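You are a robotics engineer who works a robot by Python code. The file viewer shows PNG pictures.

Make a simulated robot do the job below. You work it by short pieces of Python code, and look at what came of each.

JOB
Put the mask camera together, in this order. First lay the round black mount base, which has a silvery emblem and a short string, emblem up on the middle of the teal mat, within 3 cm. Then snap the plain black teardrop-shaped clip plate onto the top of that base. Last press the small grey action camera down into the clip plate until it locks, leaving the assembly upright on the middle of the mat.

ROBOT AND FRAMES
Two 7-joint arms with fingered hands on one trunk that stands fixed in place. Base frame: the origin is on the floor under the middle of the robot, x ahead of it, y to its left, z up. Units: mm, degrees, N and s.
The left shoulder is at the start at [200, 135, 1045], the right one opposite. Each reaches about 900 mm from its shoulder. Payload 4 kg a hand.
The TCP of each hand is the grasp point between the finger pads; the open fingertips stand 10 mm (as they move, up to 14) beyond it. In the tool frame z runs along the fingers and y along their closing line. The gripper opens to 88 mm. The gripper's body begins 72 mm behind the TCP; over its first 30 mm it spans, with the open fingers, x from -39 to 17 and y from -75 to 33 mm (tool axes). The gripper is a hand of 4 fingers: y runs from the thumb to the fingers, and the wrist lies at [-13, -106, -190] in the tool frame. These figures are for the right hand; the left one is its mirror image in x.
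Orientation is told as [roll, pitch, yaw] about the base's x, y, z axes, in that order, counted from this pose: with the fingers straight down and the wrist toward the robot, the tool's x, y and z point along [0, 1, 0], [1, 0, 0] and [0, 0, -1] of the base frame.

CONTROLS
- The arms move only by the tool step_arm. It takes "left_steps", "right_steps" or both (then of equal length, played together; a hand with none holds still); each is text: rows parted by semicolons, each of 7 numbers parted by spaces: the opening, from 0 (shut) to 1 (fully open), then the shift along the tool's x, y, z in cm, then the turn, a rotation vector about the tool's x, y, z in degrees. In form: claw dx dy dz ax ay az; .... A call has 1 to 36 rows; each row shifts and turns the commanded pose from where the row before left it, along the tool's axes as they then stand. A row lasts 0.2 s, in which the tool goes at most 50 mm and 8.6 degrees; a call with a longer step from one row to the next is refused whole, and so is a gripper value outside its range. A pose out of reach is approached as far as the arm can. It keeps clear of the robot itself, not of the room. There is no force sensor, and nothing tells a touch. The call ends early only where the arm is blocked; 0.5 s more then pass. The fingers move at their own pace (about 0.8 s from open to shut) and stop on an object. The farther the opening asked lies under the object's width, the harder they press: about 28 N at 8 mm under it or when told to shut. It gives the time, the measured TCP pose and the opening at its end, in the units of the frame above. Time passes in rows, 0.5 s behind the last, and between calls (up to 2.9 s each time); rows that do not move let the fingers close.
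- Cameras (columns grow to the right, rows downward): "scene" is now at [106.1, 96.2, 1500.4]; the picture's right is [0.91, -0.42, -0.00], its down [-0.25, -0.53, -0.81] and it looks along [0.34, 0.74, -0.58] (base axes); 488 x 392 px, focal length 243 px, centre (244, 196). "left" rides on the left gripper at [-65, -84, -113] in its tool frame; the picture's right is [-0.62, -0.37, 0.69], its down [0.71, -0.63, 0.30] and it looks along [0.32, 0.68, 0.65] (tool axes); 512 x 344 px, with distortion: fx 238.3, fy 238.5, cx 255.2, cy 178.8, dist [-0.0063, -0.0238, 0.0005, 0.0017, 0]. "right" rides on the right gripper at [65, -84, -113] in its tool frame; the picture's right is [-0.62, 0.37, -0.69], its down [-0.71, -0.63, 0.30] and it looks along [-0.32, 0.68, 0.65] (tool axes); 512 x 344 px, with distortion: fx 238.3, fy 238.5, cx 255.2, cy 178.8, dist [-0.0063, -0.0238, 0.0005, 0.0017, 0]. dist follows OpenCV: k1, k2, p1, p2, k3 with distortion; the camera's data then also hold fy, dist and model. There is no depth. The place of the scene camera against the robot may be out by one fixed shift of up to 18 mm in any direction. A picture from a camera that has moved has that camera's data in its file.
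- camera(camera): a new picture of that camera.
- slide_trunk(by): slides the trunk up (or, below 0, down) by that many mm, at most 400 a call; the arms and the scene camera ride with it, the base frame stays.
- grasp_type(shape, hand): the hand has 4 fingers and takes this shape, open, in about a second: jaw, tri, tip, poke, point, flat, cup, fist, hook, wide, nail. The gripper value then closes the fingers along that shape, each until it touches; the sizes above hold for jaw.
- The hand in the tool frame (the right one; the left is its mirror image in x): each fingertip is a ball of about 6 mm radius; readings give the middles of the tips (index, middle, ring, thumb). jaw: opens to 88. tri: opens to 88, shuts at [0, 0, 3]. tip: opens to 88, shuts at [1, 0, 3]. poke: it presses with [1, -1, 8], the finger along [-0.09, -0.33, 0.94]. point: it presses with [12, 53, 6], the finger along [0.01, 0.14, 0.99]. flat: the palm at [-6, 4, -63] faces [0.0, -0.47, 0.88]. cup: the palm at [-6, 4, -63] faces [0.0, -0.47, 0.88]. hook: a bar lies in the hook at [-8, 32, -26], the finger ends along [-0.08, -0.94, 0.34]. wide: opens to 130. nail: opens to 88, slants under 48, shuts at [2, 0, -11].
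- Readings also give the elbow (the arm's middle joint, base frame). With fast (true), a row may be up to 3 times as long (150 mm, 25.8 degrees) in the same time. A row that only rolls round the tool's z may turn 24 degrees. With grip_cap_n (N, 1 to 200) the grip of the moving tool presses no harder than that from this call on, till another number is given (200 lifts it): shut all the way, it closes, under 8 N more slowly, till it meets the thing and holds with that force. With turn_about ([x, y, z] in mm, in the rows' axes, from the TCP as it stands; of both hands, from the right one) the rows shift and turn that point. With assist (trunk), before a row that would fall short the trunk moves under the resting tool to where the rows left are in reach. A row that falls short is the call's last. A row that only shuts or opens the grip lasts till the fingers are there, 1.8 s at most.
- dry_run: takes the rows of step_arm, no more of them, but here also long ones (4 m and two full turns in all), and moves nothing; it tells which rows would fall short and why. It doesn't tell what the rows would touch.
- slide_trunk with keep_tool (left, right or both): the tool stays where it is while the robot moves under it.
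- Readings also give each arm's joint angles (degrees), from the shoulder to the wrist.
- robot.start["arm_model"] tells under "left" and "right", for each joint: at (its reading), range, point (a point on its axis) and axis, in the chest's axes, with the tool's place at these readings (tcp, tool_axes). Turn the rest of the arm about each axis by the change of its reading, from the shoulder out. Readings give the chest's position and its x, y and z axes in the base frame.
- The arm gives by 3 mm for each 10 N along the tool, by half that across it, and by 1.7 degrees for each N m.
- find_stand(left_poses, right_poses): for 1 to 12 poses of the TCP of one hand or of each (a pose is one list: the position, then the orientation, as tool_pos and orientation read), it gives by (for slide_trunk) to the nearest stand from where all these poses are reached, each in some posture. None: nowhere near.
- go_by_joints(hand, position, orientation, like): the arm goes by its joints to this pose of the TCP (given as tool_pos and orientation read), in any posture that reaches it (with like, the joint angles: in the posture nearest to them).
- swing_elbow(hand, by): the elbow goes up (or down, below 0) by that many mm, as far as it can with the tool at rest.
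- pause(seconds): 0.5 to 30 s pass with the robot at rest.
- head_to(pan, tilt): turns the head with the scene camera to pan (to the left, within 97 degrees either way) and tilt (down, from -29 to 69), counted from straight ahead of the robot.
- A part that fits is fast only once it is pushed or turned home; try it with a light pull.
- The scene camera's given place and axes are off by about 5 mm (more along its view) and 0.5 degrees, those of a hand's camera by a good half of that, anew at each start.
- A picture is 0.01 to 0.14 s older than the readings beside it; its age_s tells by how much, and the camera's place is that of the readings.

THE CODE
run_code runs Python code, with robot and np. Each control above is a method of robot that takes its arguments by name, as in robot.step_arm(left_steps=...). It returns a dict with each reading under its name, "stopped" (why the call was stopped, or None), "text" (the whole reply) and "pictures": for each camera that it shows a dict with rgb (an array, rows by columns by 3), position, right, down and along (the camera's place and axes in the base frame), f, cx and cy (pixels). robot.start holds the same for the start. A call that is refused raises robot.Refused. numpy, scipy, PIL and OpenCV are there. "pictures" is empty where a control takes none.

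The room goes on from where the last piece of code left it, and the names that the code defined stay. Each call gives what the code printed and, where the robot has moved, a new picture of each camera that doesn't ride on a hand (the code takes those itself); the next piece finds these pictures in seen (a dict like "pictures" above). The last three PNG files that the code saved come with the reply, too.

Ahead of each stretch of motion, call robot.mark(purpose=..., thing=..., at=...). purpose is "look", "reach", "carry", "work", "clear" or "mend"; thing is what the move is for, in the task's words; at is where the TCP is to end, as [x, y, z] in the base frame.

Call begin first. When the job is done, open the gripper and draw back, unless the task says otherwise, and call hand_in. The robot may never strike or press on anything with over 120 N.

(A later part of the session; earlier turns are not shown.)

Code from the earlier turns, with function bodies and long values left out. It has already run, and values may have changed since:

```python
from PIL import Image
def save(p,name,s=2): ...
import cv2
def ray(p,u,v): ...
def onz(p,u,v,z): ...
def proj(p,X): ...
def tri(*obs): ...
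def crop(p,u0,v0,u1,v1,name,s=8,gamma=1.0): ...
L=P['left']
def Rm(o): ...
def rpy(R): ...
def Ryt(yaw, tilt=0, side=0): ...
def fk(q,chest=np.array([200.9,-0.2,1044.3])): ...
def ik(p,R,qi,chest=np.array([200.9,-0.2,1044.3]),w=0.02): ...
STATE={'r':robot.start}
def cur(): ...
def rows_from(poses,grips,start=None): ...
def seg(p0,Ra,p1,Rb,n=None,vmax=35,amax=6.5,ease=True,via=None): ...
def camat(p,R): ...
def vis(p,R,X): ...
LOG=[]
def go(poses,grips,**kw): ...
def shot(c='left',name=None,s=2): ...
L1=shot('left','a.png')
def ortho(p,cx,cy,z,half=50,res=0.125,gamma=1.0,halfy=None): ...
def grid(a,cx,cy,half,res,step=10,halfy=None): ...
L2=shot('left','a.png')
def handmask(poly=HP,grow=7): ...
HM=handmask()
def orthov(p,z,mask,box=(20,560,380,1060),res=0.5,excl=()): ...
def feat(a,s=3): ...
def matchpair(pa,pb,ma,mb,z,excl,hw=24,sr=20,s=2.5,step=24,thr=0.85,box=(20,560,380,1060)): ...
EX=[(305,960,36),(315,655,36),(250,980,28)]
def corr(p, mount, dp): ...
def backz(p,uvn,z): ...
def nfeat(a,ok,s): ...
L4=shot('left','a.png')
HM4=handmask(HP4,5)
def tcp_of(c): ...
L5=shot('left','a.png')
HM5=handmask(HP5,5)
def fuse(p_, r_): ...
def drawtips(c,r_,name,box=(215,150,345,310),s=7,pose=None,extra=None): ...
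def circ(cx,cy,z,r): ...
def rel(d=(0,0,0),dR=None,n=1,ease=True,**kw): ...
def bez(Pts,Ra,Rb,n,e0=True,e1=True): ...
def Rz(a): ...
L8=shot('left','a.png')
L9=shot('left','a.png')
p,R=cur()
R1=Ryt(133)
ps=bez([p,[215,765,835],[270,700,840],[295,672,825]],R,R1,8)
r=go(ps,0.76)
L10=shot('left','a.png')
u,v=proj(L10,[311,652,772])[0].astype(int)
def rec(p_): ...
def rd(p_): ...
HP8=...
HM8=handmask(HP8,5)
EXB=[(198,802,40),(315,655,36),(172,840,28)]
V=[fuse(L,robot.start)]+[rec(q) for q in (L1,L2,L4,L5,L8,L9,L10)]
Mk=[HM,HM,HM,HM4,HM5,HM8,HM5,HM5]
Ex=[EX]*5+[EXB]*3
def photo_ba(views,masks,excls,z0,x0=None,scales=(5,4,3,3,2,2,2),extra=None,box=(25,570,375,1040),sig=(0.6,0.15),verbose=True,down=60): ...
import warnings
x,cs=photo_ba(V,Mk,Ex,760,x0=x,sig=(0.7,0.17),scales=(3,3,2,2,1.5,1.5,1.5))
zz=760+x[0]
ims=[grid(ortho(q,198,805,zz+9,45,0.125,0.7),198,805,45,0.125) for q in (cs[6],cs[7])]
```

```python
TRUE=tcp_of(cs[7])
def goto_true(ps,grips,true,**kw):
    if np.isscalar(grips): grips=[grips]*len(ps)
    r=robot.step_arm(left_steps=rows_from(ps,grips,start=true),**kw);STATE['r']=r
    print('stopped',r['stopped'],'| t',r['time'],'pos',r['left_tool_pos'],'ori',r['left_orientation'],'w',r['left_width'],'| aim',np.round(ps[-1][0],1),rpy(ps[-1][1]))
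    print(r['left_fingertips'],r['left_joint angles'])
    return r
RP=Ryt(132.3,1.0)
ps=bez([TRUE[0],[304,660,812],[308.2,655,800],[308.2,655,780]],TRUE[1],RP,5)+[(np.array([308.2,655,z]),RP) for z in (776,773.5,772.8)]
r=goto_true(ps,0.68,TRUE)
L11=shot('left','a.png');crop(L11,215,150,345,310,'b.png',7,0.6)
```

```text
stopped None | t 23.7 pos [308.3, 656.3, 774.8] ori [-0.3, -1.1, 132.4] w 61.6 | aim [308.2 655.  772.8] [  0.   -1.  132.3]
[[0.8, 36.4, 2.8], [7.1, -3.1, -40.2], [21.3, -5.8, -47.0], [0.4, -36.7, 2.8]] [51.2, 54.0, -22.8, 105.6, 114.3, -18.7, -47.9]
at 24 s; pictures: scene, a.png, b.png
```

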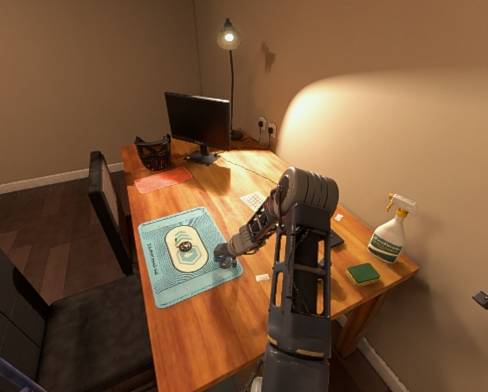

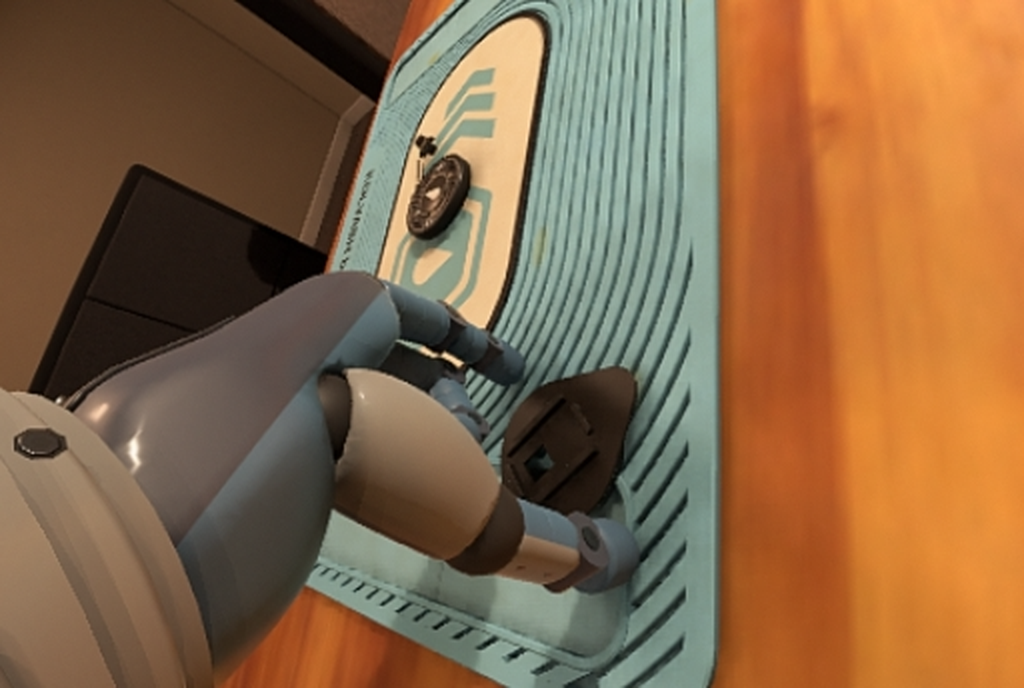

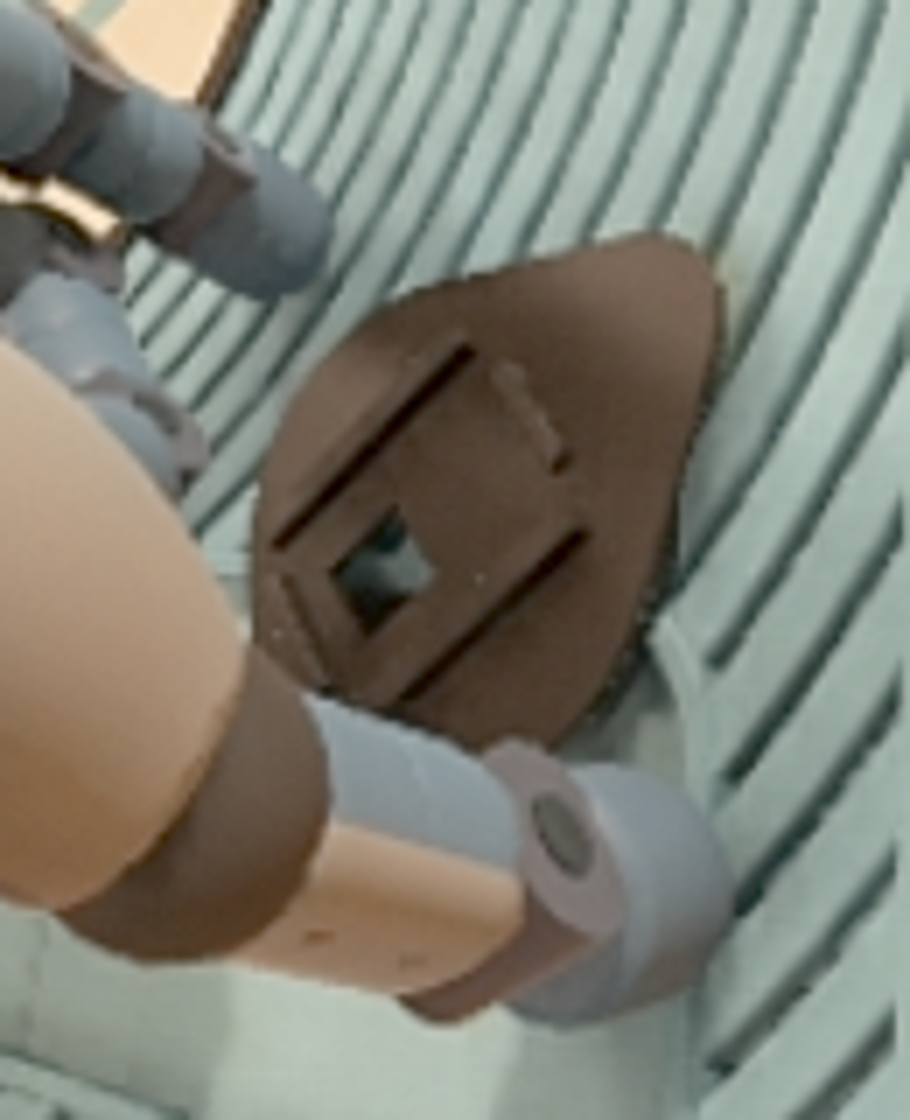

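```python
V.append(rec(L11));Mk.append(HM5);Ex.append(EXB)
x,cs=photo_ba(V,Mk,Ex,760,x0=x,sig=(0.7,0.17),scales=(3,2,2,1.5,1.5))
print(x[-6:].round(2).tolist());zz=760+x[0]
pt,Rt=tcp_of(cs[-1]);print(pt,rpy(Rt),[ (pt+Rt@t) for t in np.array(rd(L11)['left_fingertips'])[[0,3]]])
ims=[grid(ortho(q,312,655,zz+6,45,0.125,0.5),312,655,45,0.125) for q in (cs[7],cs[8])]
Image.fromarray(np.hstack(ims)).save('b.png')
drawtips(cs[-1],rd(L11),'a.png',extra=[circ(308.8,654.4,zz+6,24)])
```

```text
z 764.4 mount [-3.77, 1.18, -1.76, -0.23, 0.11, -0.22] sd [1.22, 0.76, 0.6, 0.92, 0.08, 0.08, 0.1] [0.95, 0.93, 0.95, 0.86, 0.96, 0.85, 0.92, 0.98, 0.89, 0.93, 0.96, 0.92, 0.87, 0.91, 0.94, 0.97, 0.95, 0.89, 0.98, 0.92, 0.92, 0.93, 0.92, 0.85, 0.87, 0.9, 0.92, 0.88, 0.84, 0.97, 0.66, 0.7, 0.79, 0.92]
[-0.09, -0.14, -0.6, -0.0, 0.04, -0.07]
[307.9 656.5 773.9] [ -0.3  -1.  132.2] [array([282.8, 683. , 771.7]), array([332.2, 629.1, 770.4])]
at 24 s; pictures: b.png, a.png
```

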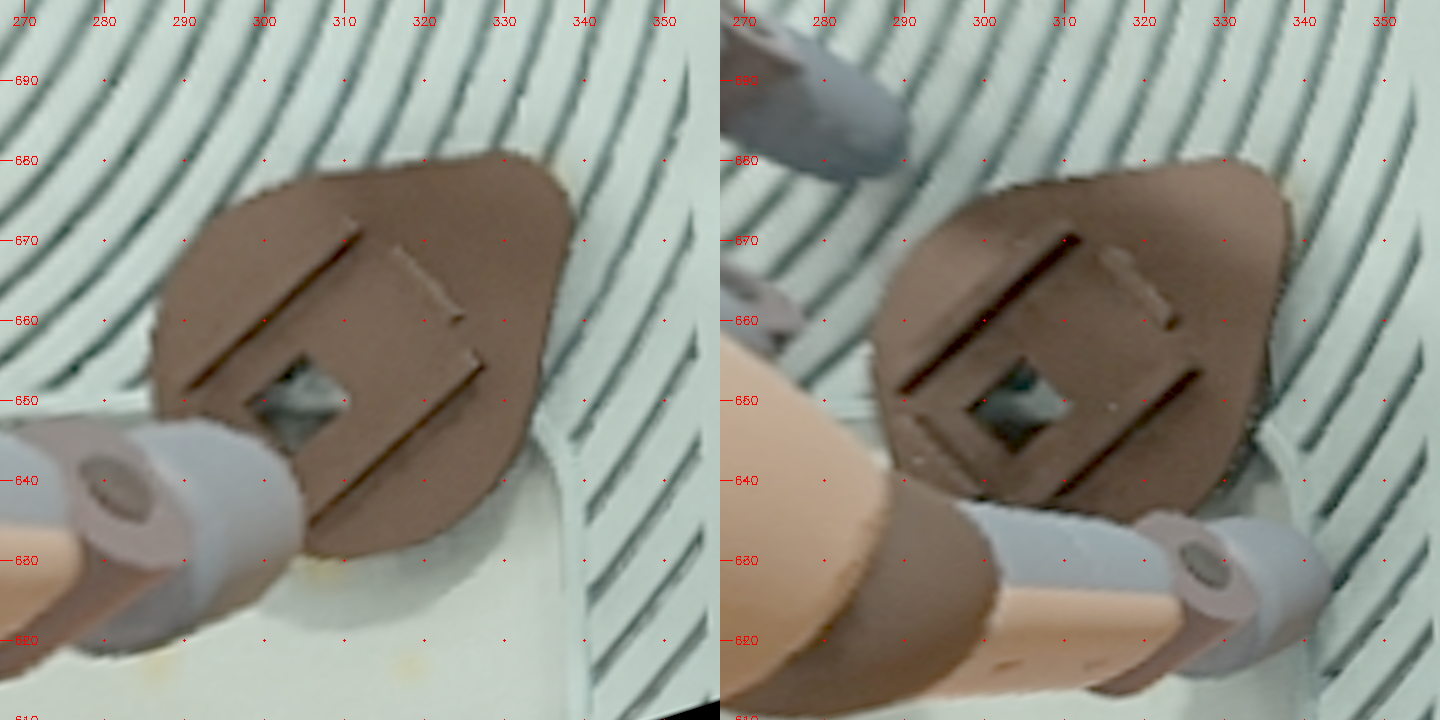

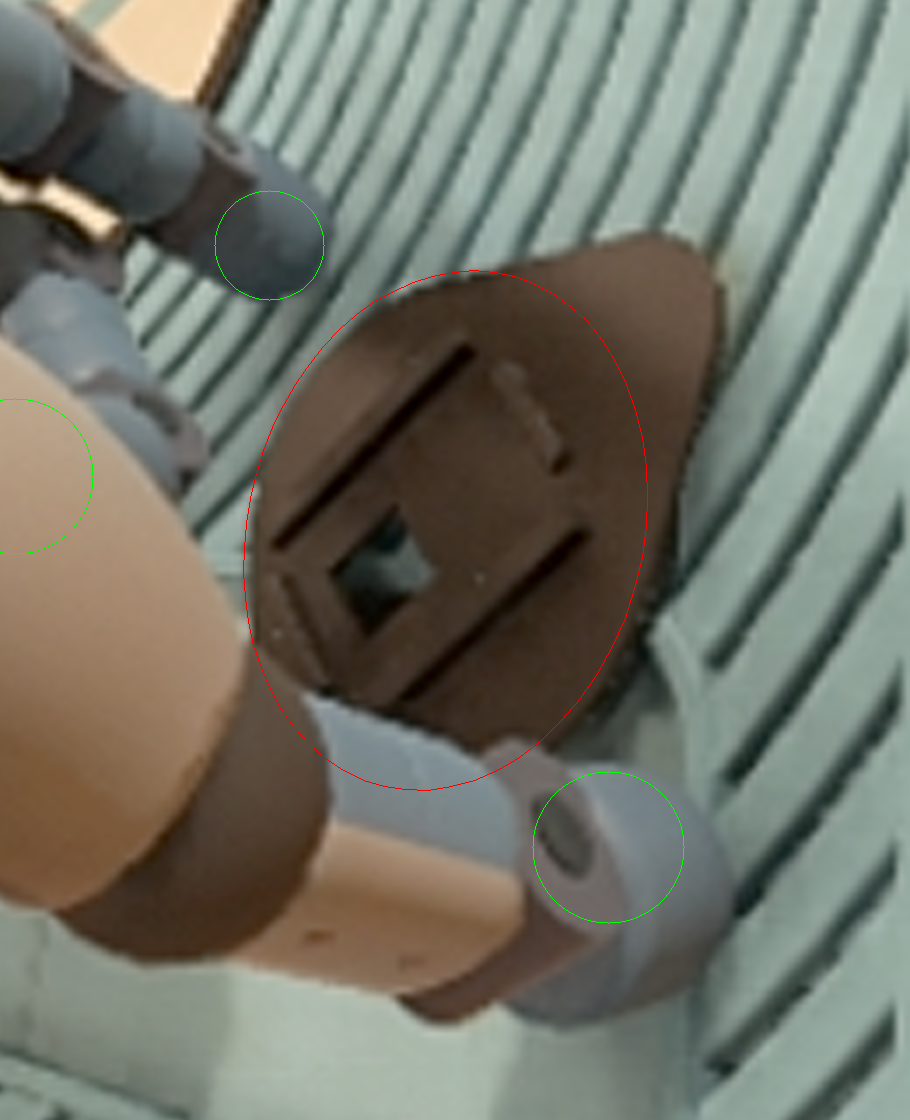

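```python
p,R=cur()
dR=Ryt(132.3,0)@Ryt(132.3,1).T
ps=rel((0.7,-0.8,0),dR)
r=go(ps+ps,[0.62,0],grip_cap_n=8)
print(r['left_fingertips'],r['left_joint angles'])
L12=shot('left','a.png');crop(L12,215,150,345,310,'b.png',7,0.6)
```

```text
stopped None | t 24.8 pos [309.9, 656.3, 774.2] ori [-0.1, -0.6, 132.3] w 43.4 | aim [309.  655.5 774.8] [ -0.3  -0.1 132.4]
[[0.2, 27.1, 2.9], [7.4, -3.1, -45.6], [20.9, -5.7, -50.7], [-0.5, -30.5, 1.7]] [51.9, 53.7, -21.8, 105.5, 114.9, -19.1, -48.9]
at 25 s; pictures: scene, a.png, b.png
```

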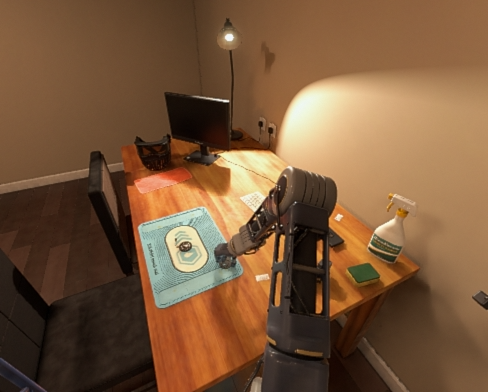

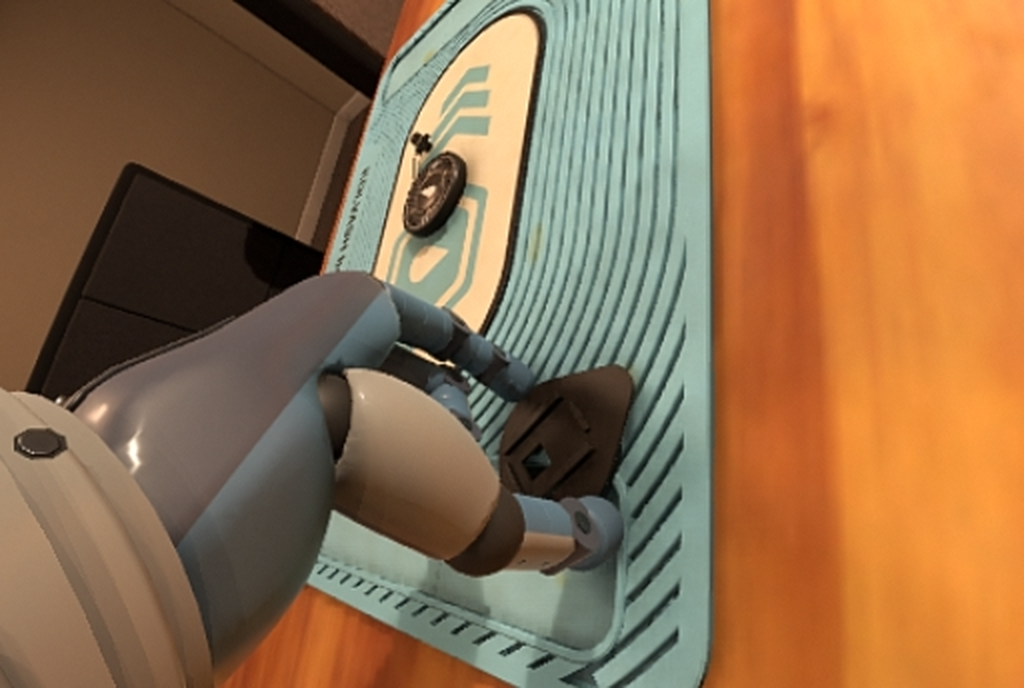

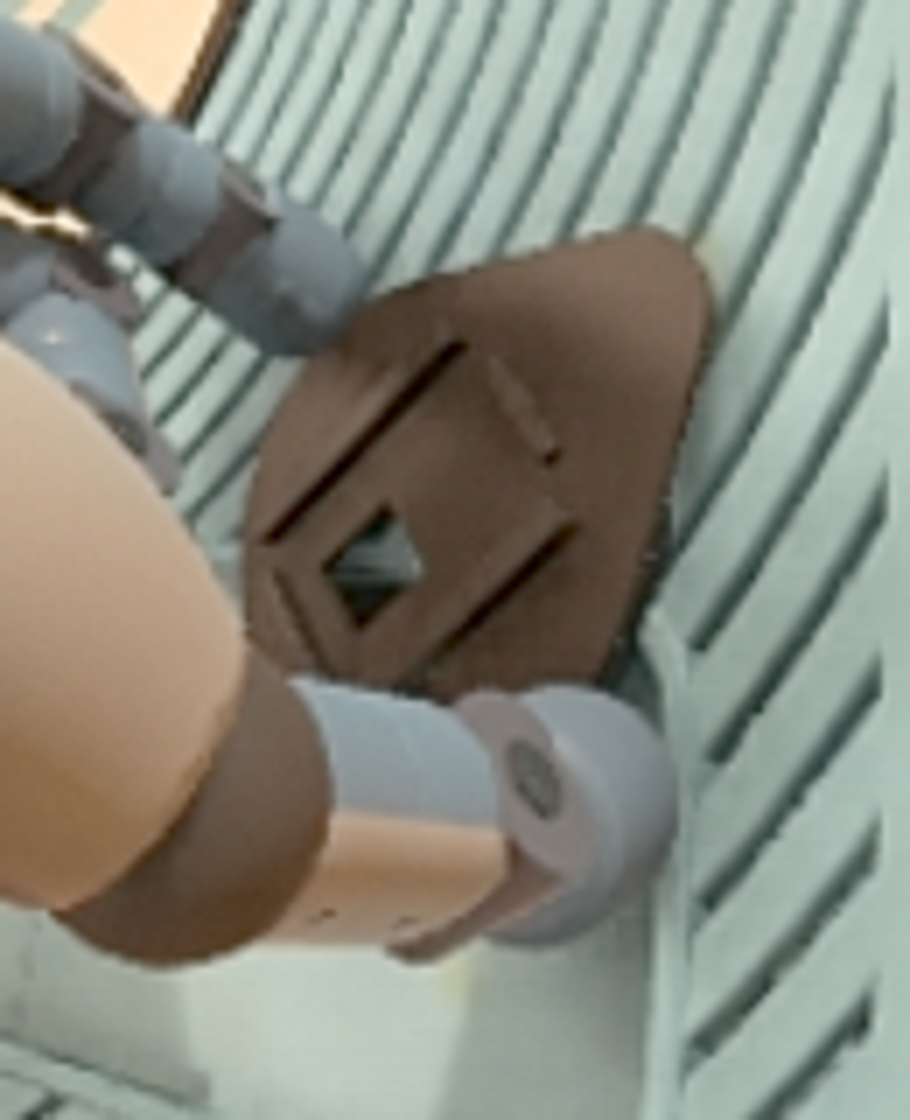

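```python
robot.mark(purpose='carry',thing='teardrop clip plate',at=[195,799,783])
p,R=cur()
ps=[(p+np.array(d),R) for d in ([0,0,4],[0,0,11],[0,0,19],[-1,1,26])]
r=go(ps,0)
print(r['left_fingertips'],r['left_joint angles'])
L13=shot('left','a.png');crop(L13,215,150,345,310,'b.png',7,0.6)
```

```text
stopped None | t 26.1 pos [308.2, 654.6, 800.7] ori [0.0, -0.4, 132.4] w 19.1 | aim [308.9 657.3 800.2] [ -0.1  -0.6 132.3]
[[0.5, 14.0, 2.4], [7.2, -2.5, -40.2], [20.9, -6.4, -46.5], [0.4, -16.2, 2.7]] [53.8, 49.5, -19.3, 106.5, 116.4, -22.0, -53.1]
at 26 s; pictures: scene, a.png, b.png
```

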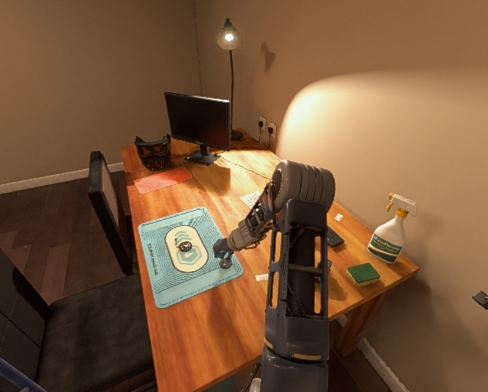

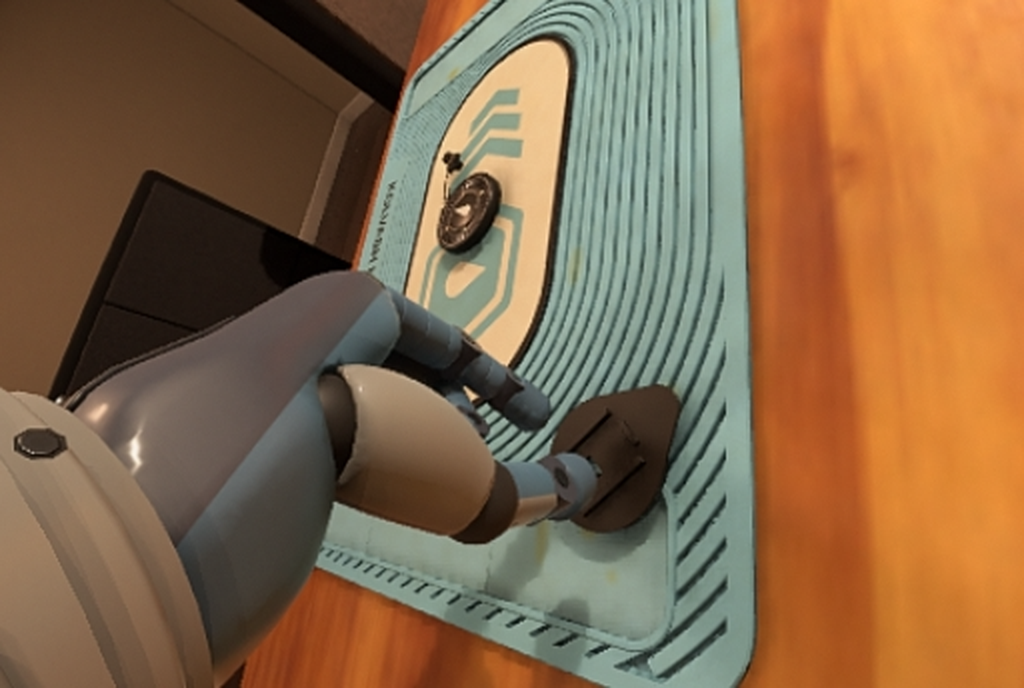

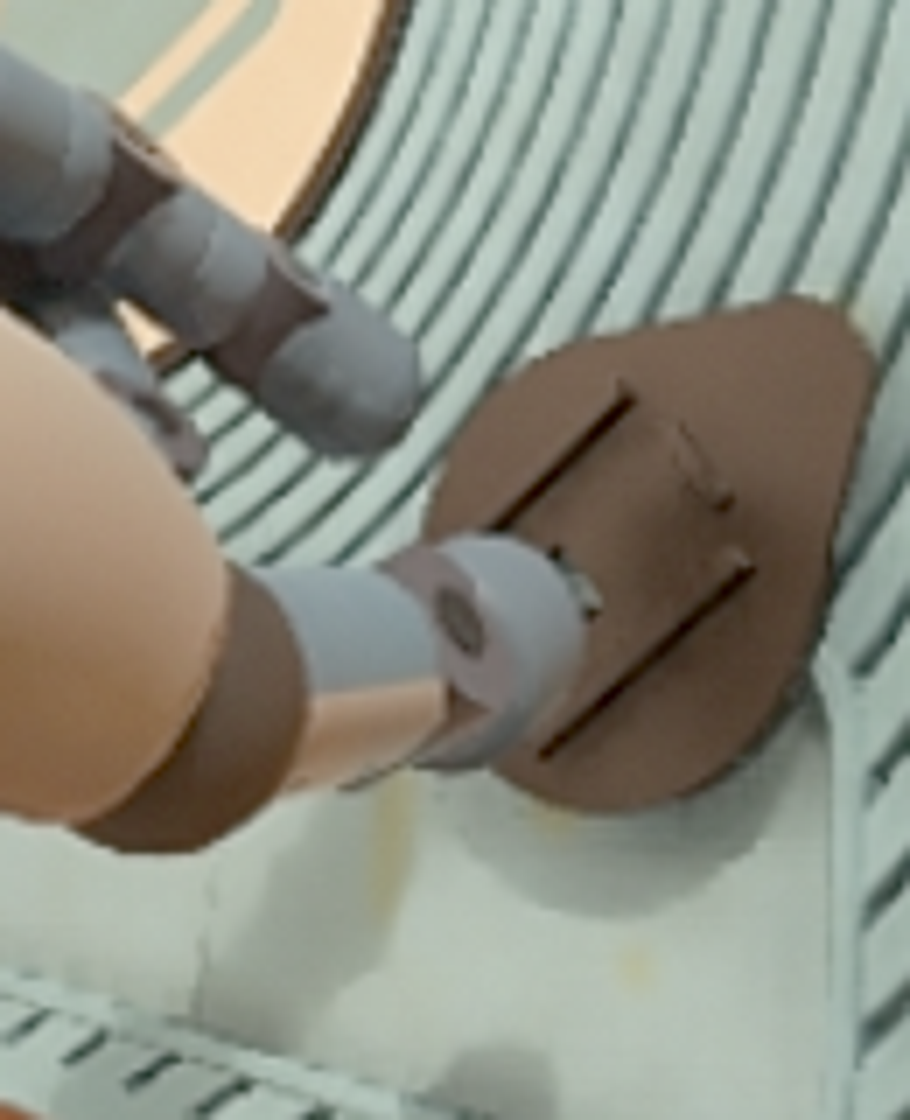

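```python
robot.mark(purpose='mend',thing='teardrop clip plate',at=[309,655,772])
r=robot.grasp_type(shape='nail',hand='left');STATE['r']=r;print(r['left_tool_pos'],r['left_width'],r['left_fingertips'])
ps=rel((0,0,-8),n=3)
r=go(ps,0.55)
print(r['left_fingertips'],r['left_joint angles'])
L14=shot('left','a.png');crop(L14,215,150,345,310,'b.png',7,0.6)
```

```text
[308.1, 654.6, 800.4] 81.5 [[0.2, 45.8, 2.7], [7.2, -2.5, -40.2], [20.9, -6.4, -46.5], [0.3, -48.1, 1.7]]
stopped None | t 28.6 pos [306.6, 656.7, 790.7] ori [0.0, -0.4, 132.3] w 53.6 | aim [308.1 654.6 792.4] [  0.   -0.4 132.3]
[[-0.3, 30.5, -7.0], [7.2, -2.5, -40.2], [20.9, -6.4, -46.5], [-0.2, -30.6, -7.9]] [53.6, 50.9, -19.9, 106.1, 115.6, -21.1, -51.8]
at 29 s; pictures: scene, a.png, b.png
```

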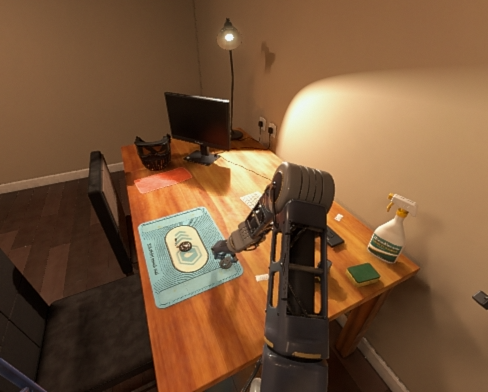

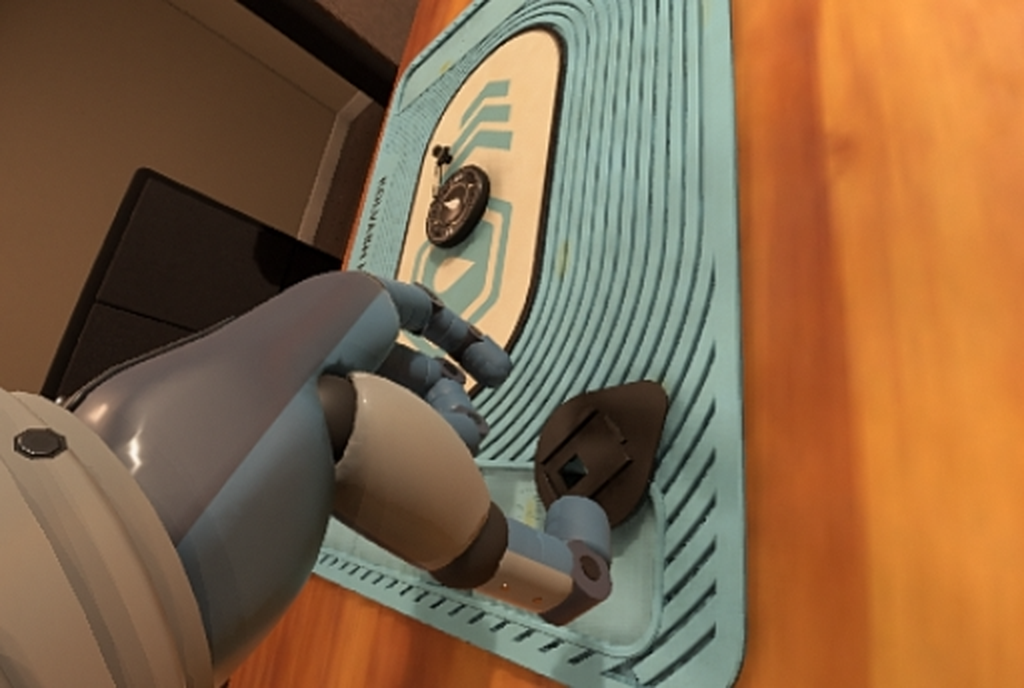

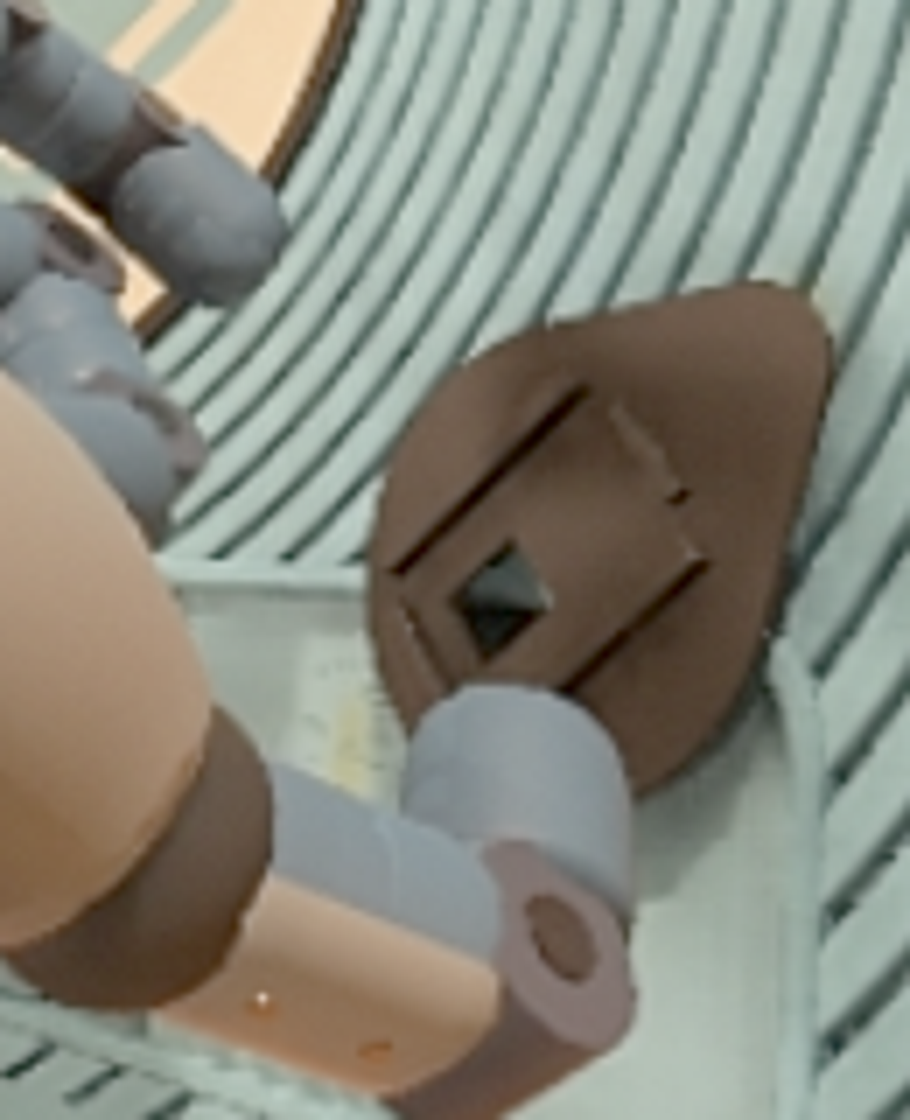

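```python
print(robot.dry_run(left_steps='0.55 0 0 0 0 0 0')['text'])
HP14=np.array([(0,390),(75,400),(140,355),(235,318),(320,272),(370,272),(460,300),(515,355),(505,390),(495,450),(550,495),(600,495),(615,600),(560,628),(430,585),(335,505),(310,580),(215,680),(0,688)],np.float32)/2
HM14=handmask(HP14,5)
HP13=np.array([(0,390),(75,400),(140,355),(235,318),(320,272),(370,272),(480,345),(555,400),(545,435),(600,460),(600,510),(470,548),(335,505),(310,580),(215,680),(0,688)],np.float32)/2
V+= [rec(L13),rec(L14)];Mk+=[handmask(HP13,5),HM14];Ex+=[EXB,EXB]
x,cs=photo_ba(V,Mk,Ex,760,x0=x,sig=(0.7,0.17),scales=(3,2,2,1.5,1.5))
print(x[-12:].round(2).tolist());zz=760+x[0]
pt,Rt=tcp_of(cs[-1]);print(pt,rpy(Rt),[ (pt+Rt@t) for t in np.array(rd(L14)['left_fingertips'])[[0,3]]])
ims=[grid(ortho(q,312,655,zz+5,40,0.1,0.5),312,655,40,0.1) for q in (cs[-2],cs[-1])]
Image.fromarray(np.hstack(ims)).save('b.png')
L14b=shot('left');c=dict(cs[-1],rgb=L14b['rgb'])
drawtips(c,rd(L14),'a.png',box=(215,150,345,320),extra=[circ(309,654.4,zz+5,23.7)])
```

```text
every row is in reach
left fingertips at the last pose, as now bent (base frame): [[287.0, 679.0, 797.0], [305.0, 648.0, 830.0], [297.0, 637.0, 837.0], [329.0, 633.0, 798.0]]
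z 764.8 mount [-4.04, 1.32, -2.0, -0.27, 0.14, -0.23] sd [1.11, 0.71, 0.57, 0.8, 0.08, 0.07, 0.09] [0.95, 0.93, 0.95, 0.86, 0.95, 0.85, 0.9, 0.98, 0.89, 0.93, 0.96, 0.92, 0.84, 0.91, 0.94, 0.97, 0.94, 0.86, 0.98, 0.92, 0.92, 0.93, 0.92, 0.83, 0.84, 0.88, 0.92, 0.88, 0.84, 0.97, 0.69, 0.69, 0.77, 0.92, 0.93, 0.89, 0.89, 0.96, 0.75, 0.74, 0.82, 0.96, 0.96, 0.93, 0.89, 0.87, 0.96, 0.75, 0.71, 0.8, 0.95, 0.96, 0.98]
[-0.02, -0.22, -0.96, -0.13, 0.04, -0.03, 0.8, -0.77, -0.16, -0.11, 0.03, 0.03]
[307.4 655.9 790.3] [  0.1  -0.3 132.3] [array([287.1, 678.6, 797.5]), array([328.2, 633.4, 798.1])]
at 29 s; pictures: scene, b.png, a.png
```

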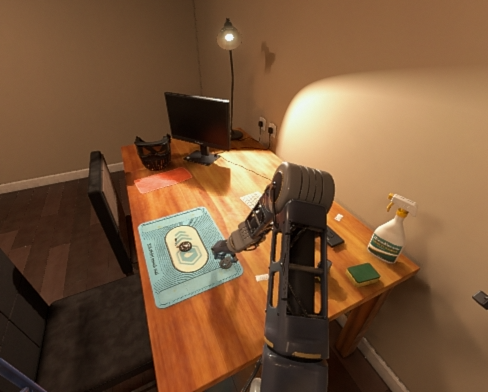

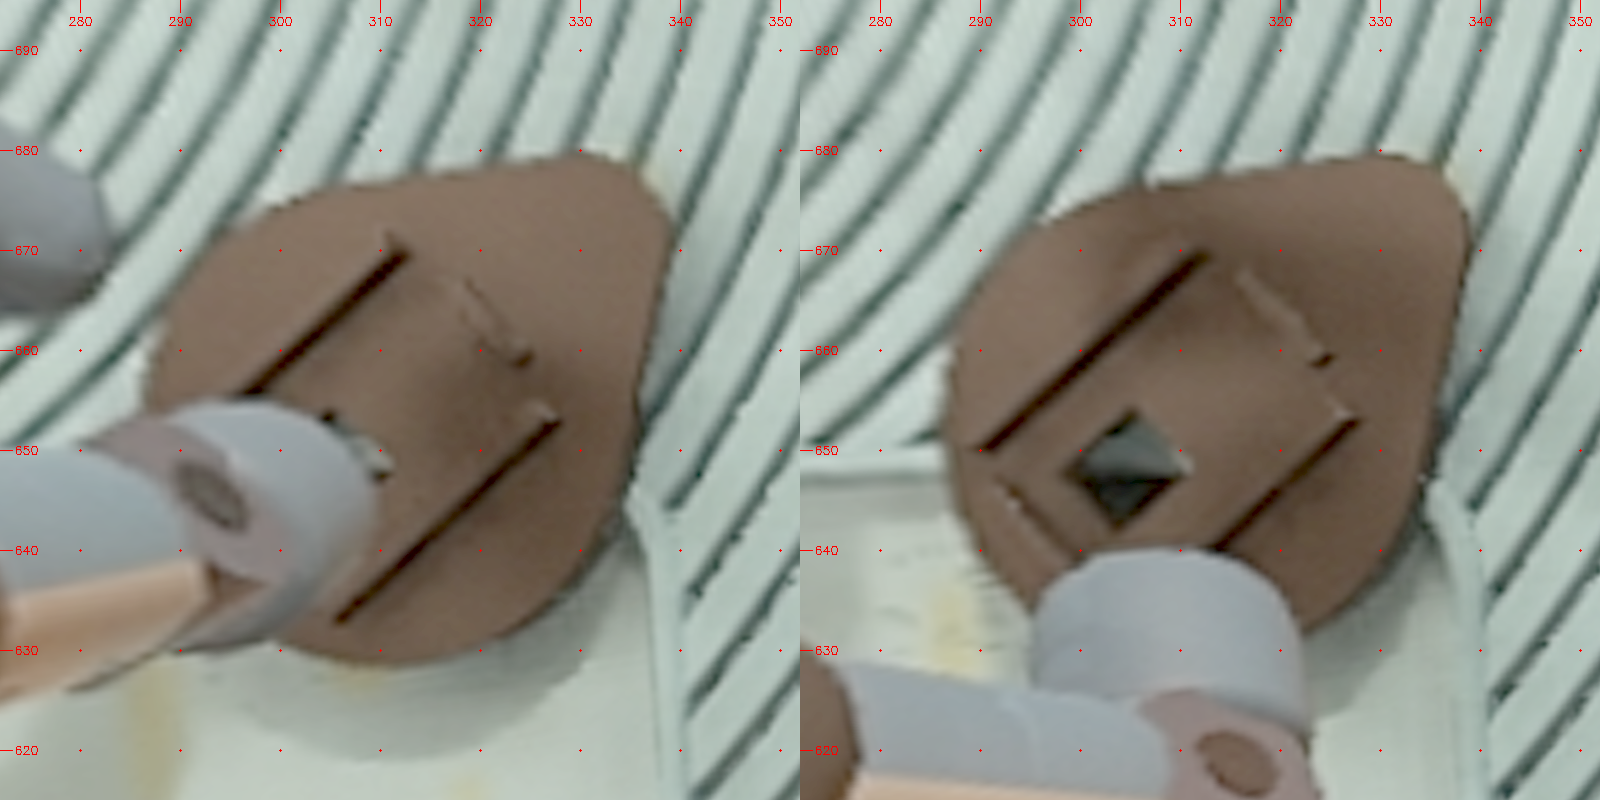

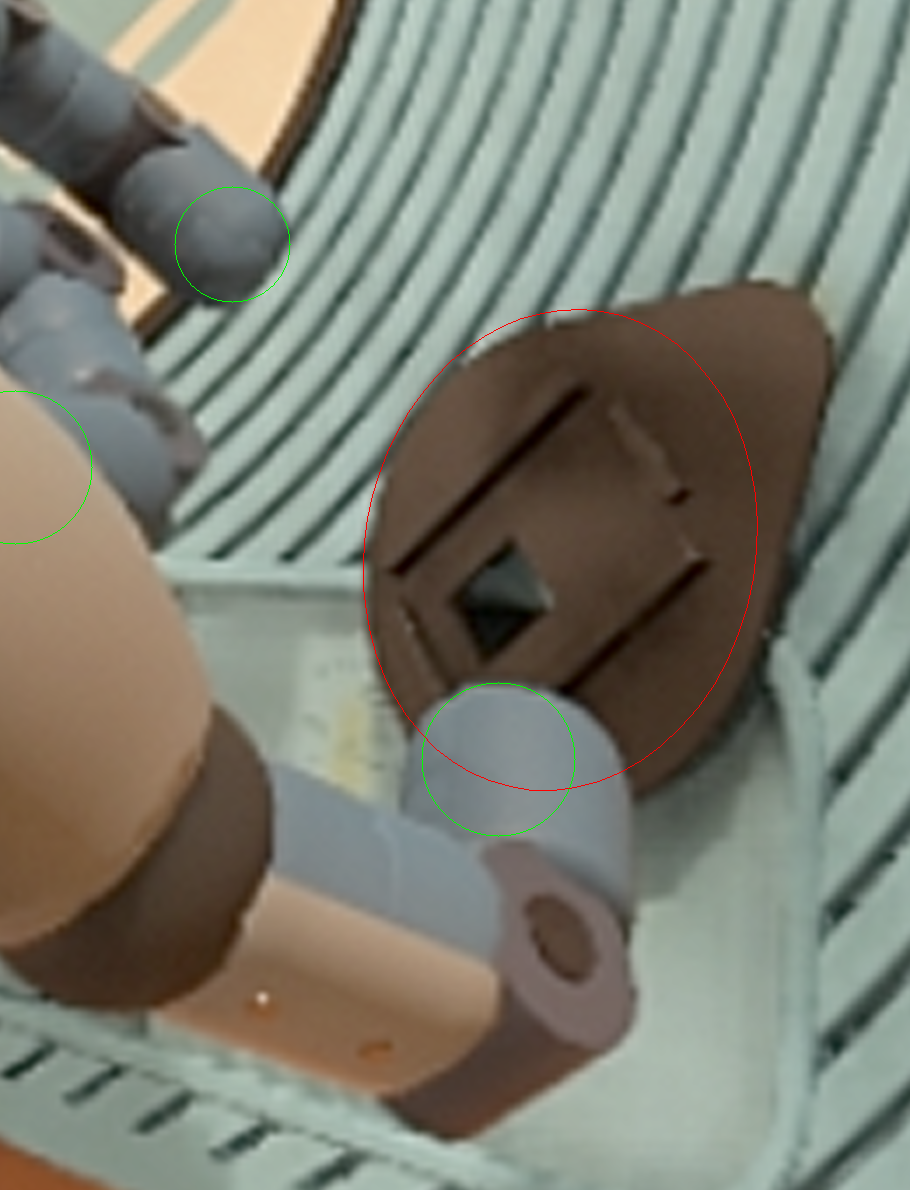

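```python
TRUE=tcp_of(cs[-1]);RP=Ryt(132.3,0)
ps=[(np.array(q),RP) for q in ([308.3,654.6,786],[309.3,653.2,779],[309.6,652.7,774],[309.6,652.7,771.5])]
r=goto_true(ps,0.55,TRUE)
L15=shot('left')
V+=[rec(L15)];Mk+=[HM14];Ex+=[EXB]
x,cs=photo_ba(V,Mk,Ex,760,x0=x,sig=(0.7,0.17),scales=(3,2,1.5,1.5));zz=760+x[0]
pt,Rt=tcp_of(cs[-1]);print(pt,rpy(Rt),[ (pt+Rt@t) for t in np.array(rd(L15)['left_fingertips'])[[0,3]]])
ims=[grid(ortho(q,312,655,zz+5,40,0.1,0.5),312,655,40,0.1) for q in (cs[-2],cs[-1])]
Image.fromarray(np.hstack(ims)).save('b.png')
drawtips(cs[-1],rd(L15),'a.png',box=(215,150,345,320),extra=[circ(309.6,652.6,zz+5,23.7)])
```

```text
stopped None | t 29.9 pos [309.7, 653.6, 771.1] ori [0.0, -0.4, 132.3] w 48.5 | aim [309.6 652.7 771.5] [  0.    0.  132.3]
[[-0.5, 29.8, -11.4], [7.1, -2.9, -38.7], [20.9, -6.4, -46.5], [-1.1, -29.7, -11.7]] [52.0, 53.8, -21.4, 105.8, 114.0, -19.2, -48.0]
z 764.7 mount [-3.98, 1.41, -1.83, -0.26, 0.15, -0.23] sd [1.08, 0.7, 0.56, 0.77, 0.08, 0.07, 0.09] [0.95, 0.93, 0.95, 0.86, 0.95, 0.85, 0.9, 0.98, 0.89, 0.93, 0.96, 0.92, 0.83, 0.91, 0.94, 0.97, 0.94, 0.86, 0.98, 0.92, 0.92, 0.93, 0.92, 0.82, 0.84, 0.88, 0.92, 0.88, 0.84, 0.97, 0.69, 0.69, 0.77, 0.92, 0.93, 0.89, 0.88, 0.96, 0.75, 0.73, 0.81, 0.96, 0.96, 0.94, 0.89, 0.86, 0.96, 0.74, 0.71, 0.8, 0.95, 0.97, 0.98, 0.92, 0.88, 0.83, 0.89, 0.63, 0.65, 0.75, 0.92, 0.98, 0.96, 0.97]
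[309.3 653.  771. ] [  0.1  -0.4 132.3] [array([289.7, 675.3, 782.5]), array([330.1, 631.7, 782.5])]
at 30 s; pictures: scene, b.png, a.png
```

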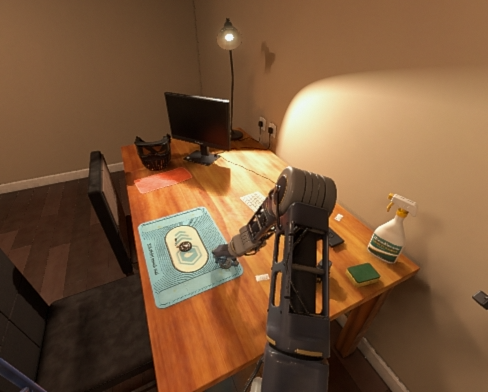

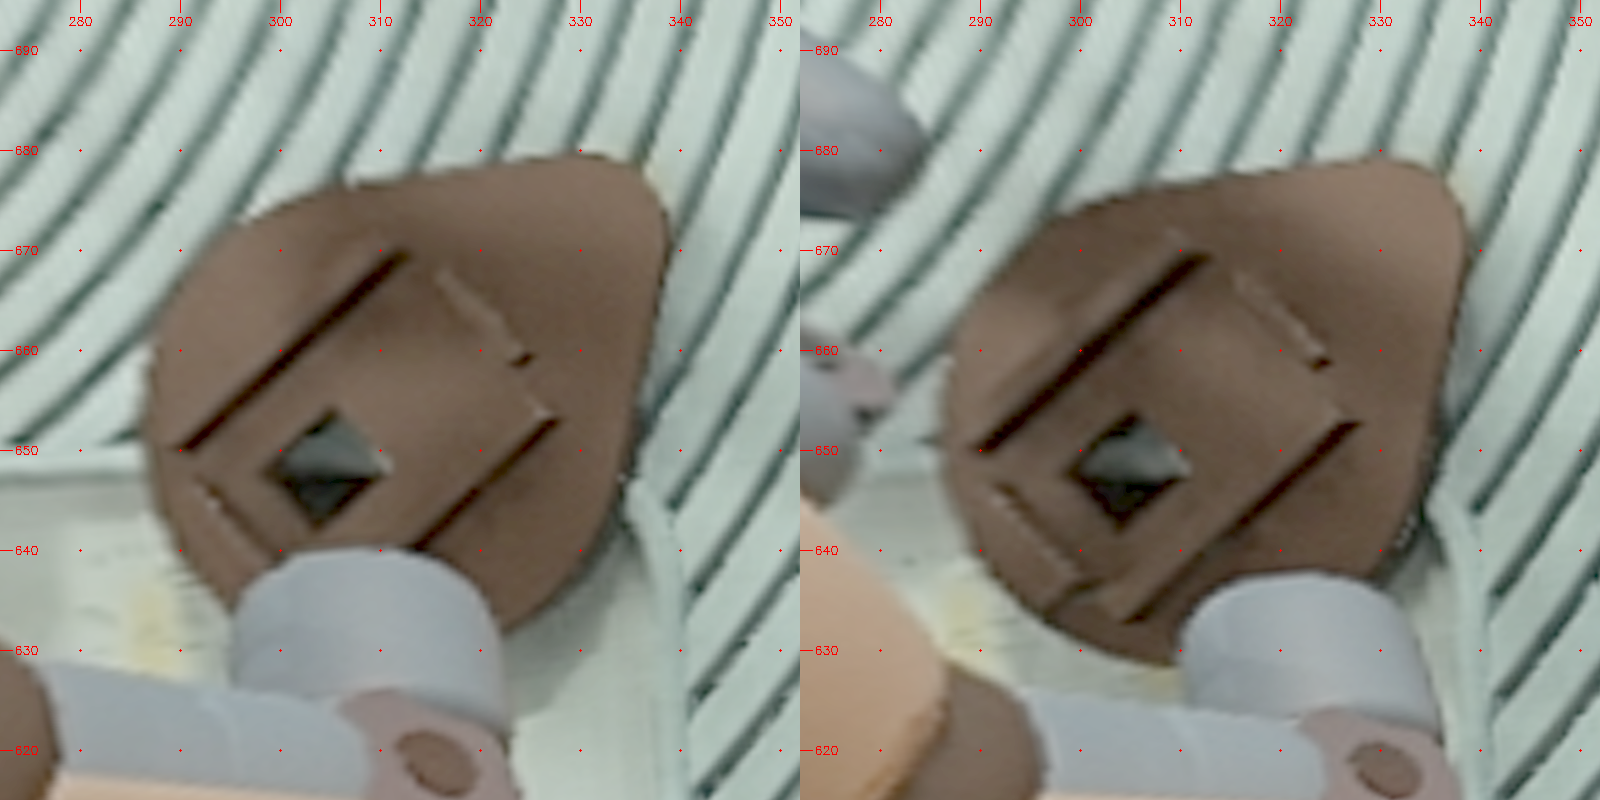

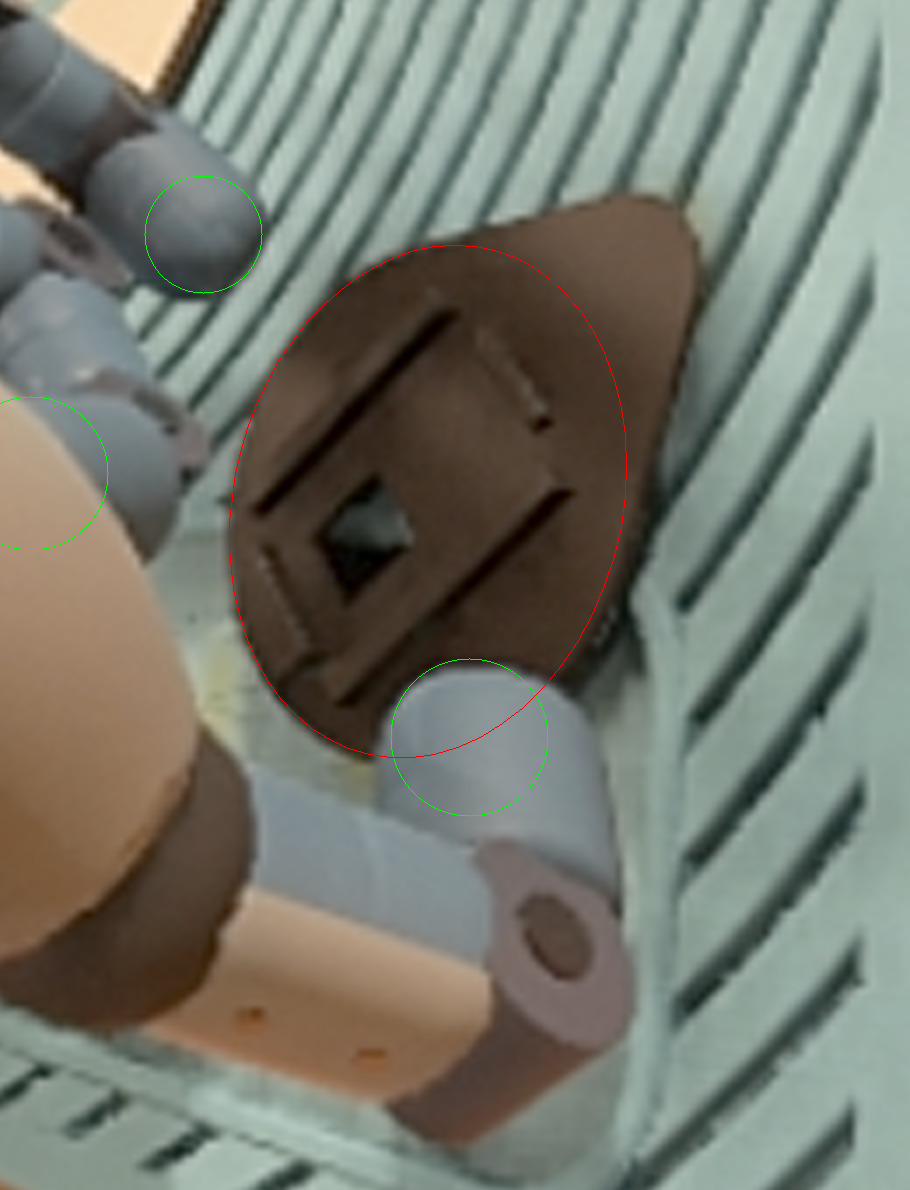

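```python
TRUE=tcp_of(cs[-1]);RP=Ryt(132.3,0)
ps=[(np.array([309.3,652.1,z]),RP) for z in (771,770,767,763.5,760.5,758.7)]
r=goto_true(ps,0.64,TRUE)
L16=shot('left');crop(L16,195,150,345,320,'a.png',6,0.6)
```

```text
stopped None | t 31.5 pos [311.3, 652.3, 764.0] ori [-0.3, -0.1, 132.2] w 55.3 | aim [309.3 652.1 758.7] [  0.    0.  132.3]
[[-0.1, 32.8, -6.9], [7.1, -2.9, -38.7], [20.9, -6.4, -46.5], [0.4, -35.4, -6.9]] [52.0, 54.8, -21.6, 105.4, 113.4, -18.3, -46.9]
at 31 s; pictures: scene, a.png
```

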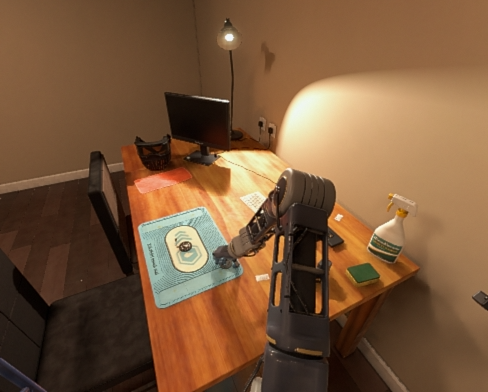

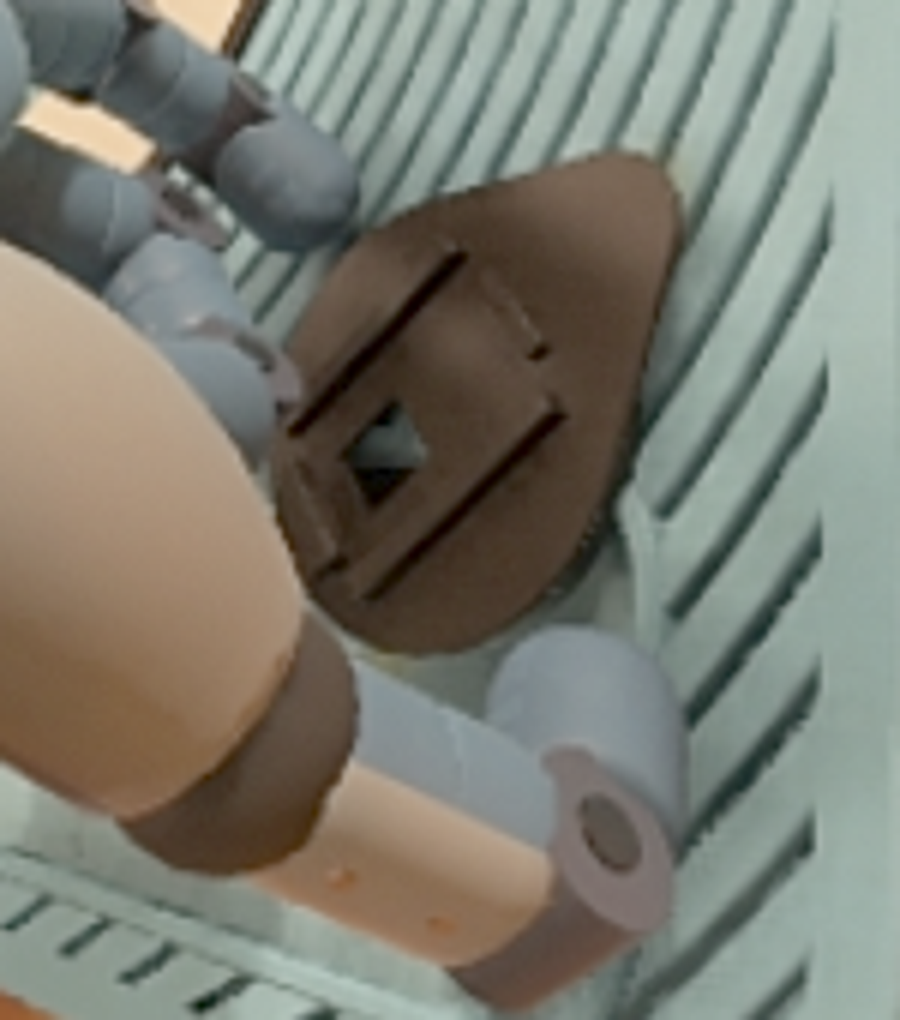

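```python
r=robot.step_arm(left_steps='0 0 0 0 0 0 0',grip_cap_n=8);STATE['r']=r
print(r['left_tool_pos'],r['left_orientation'],r['left_width'],r['left_fingertips'])
L17=shot('left');crop(L17,195,150,345,320,'a.png',6,0.6)
```

```text
[310.2, 652.5, 760.3] [-0.2, -0.1, 132.2] 47.7 [[0.1, 29.3, -10.2], [7.1, -2.9, -38.7], [20.9, -6.4, -46.5], [-0.1, -29.0, -10.9]]
at 32 s; pictures: scene, a.png
```

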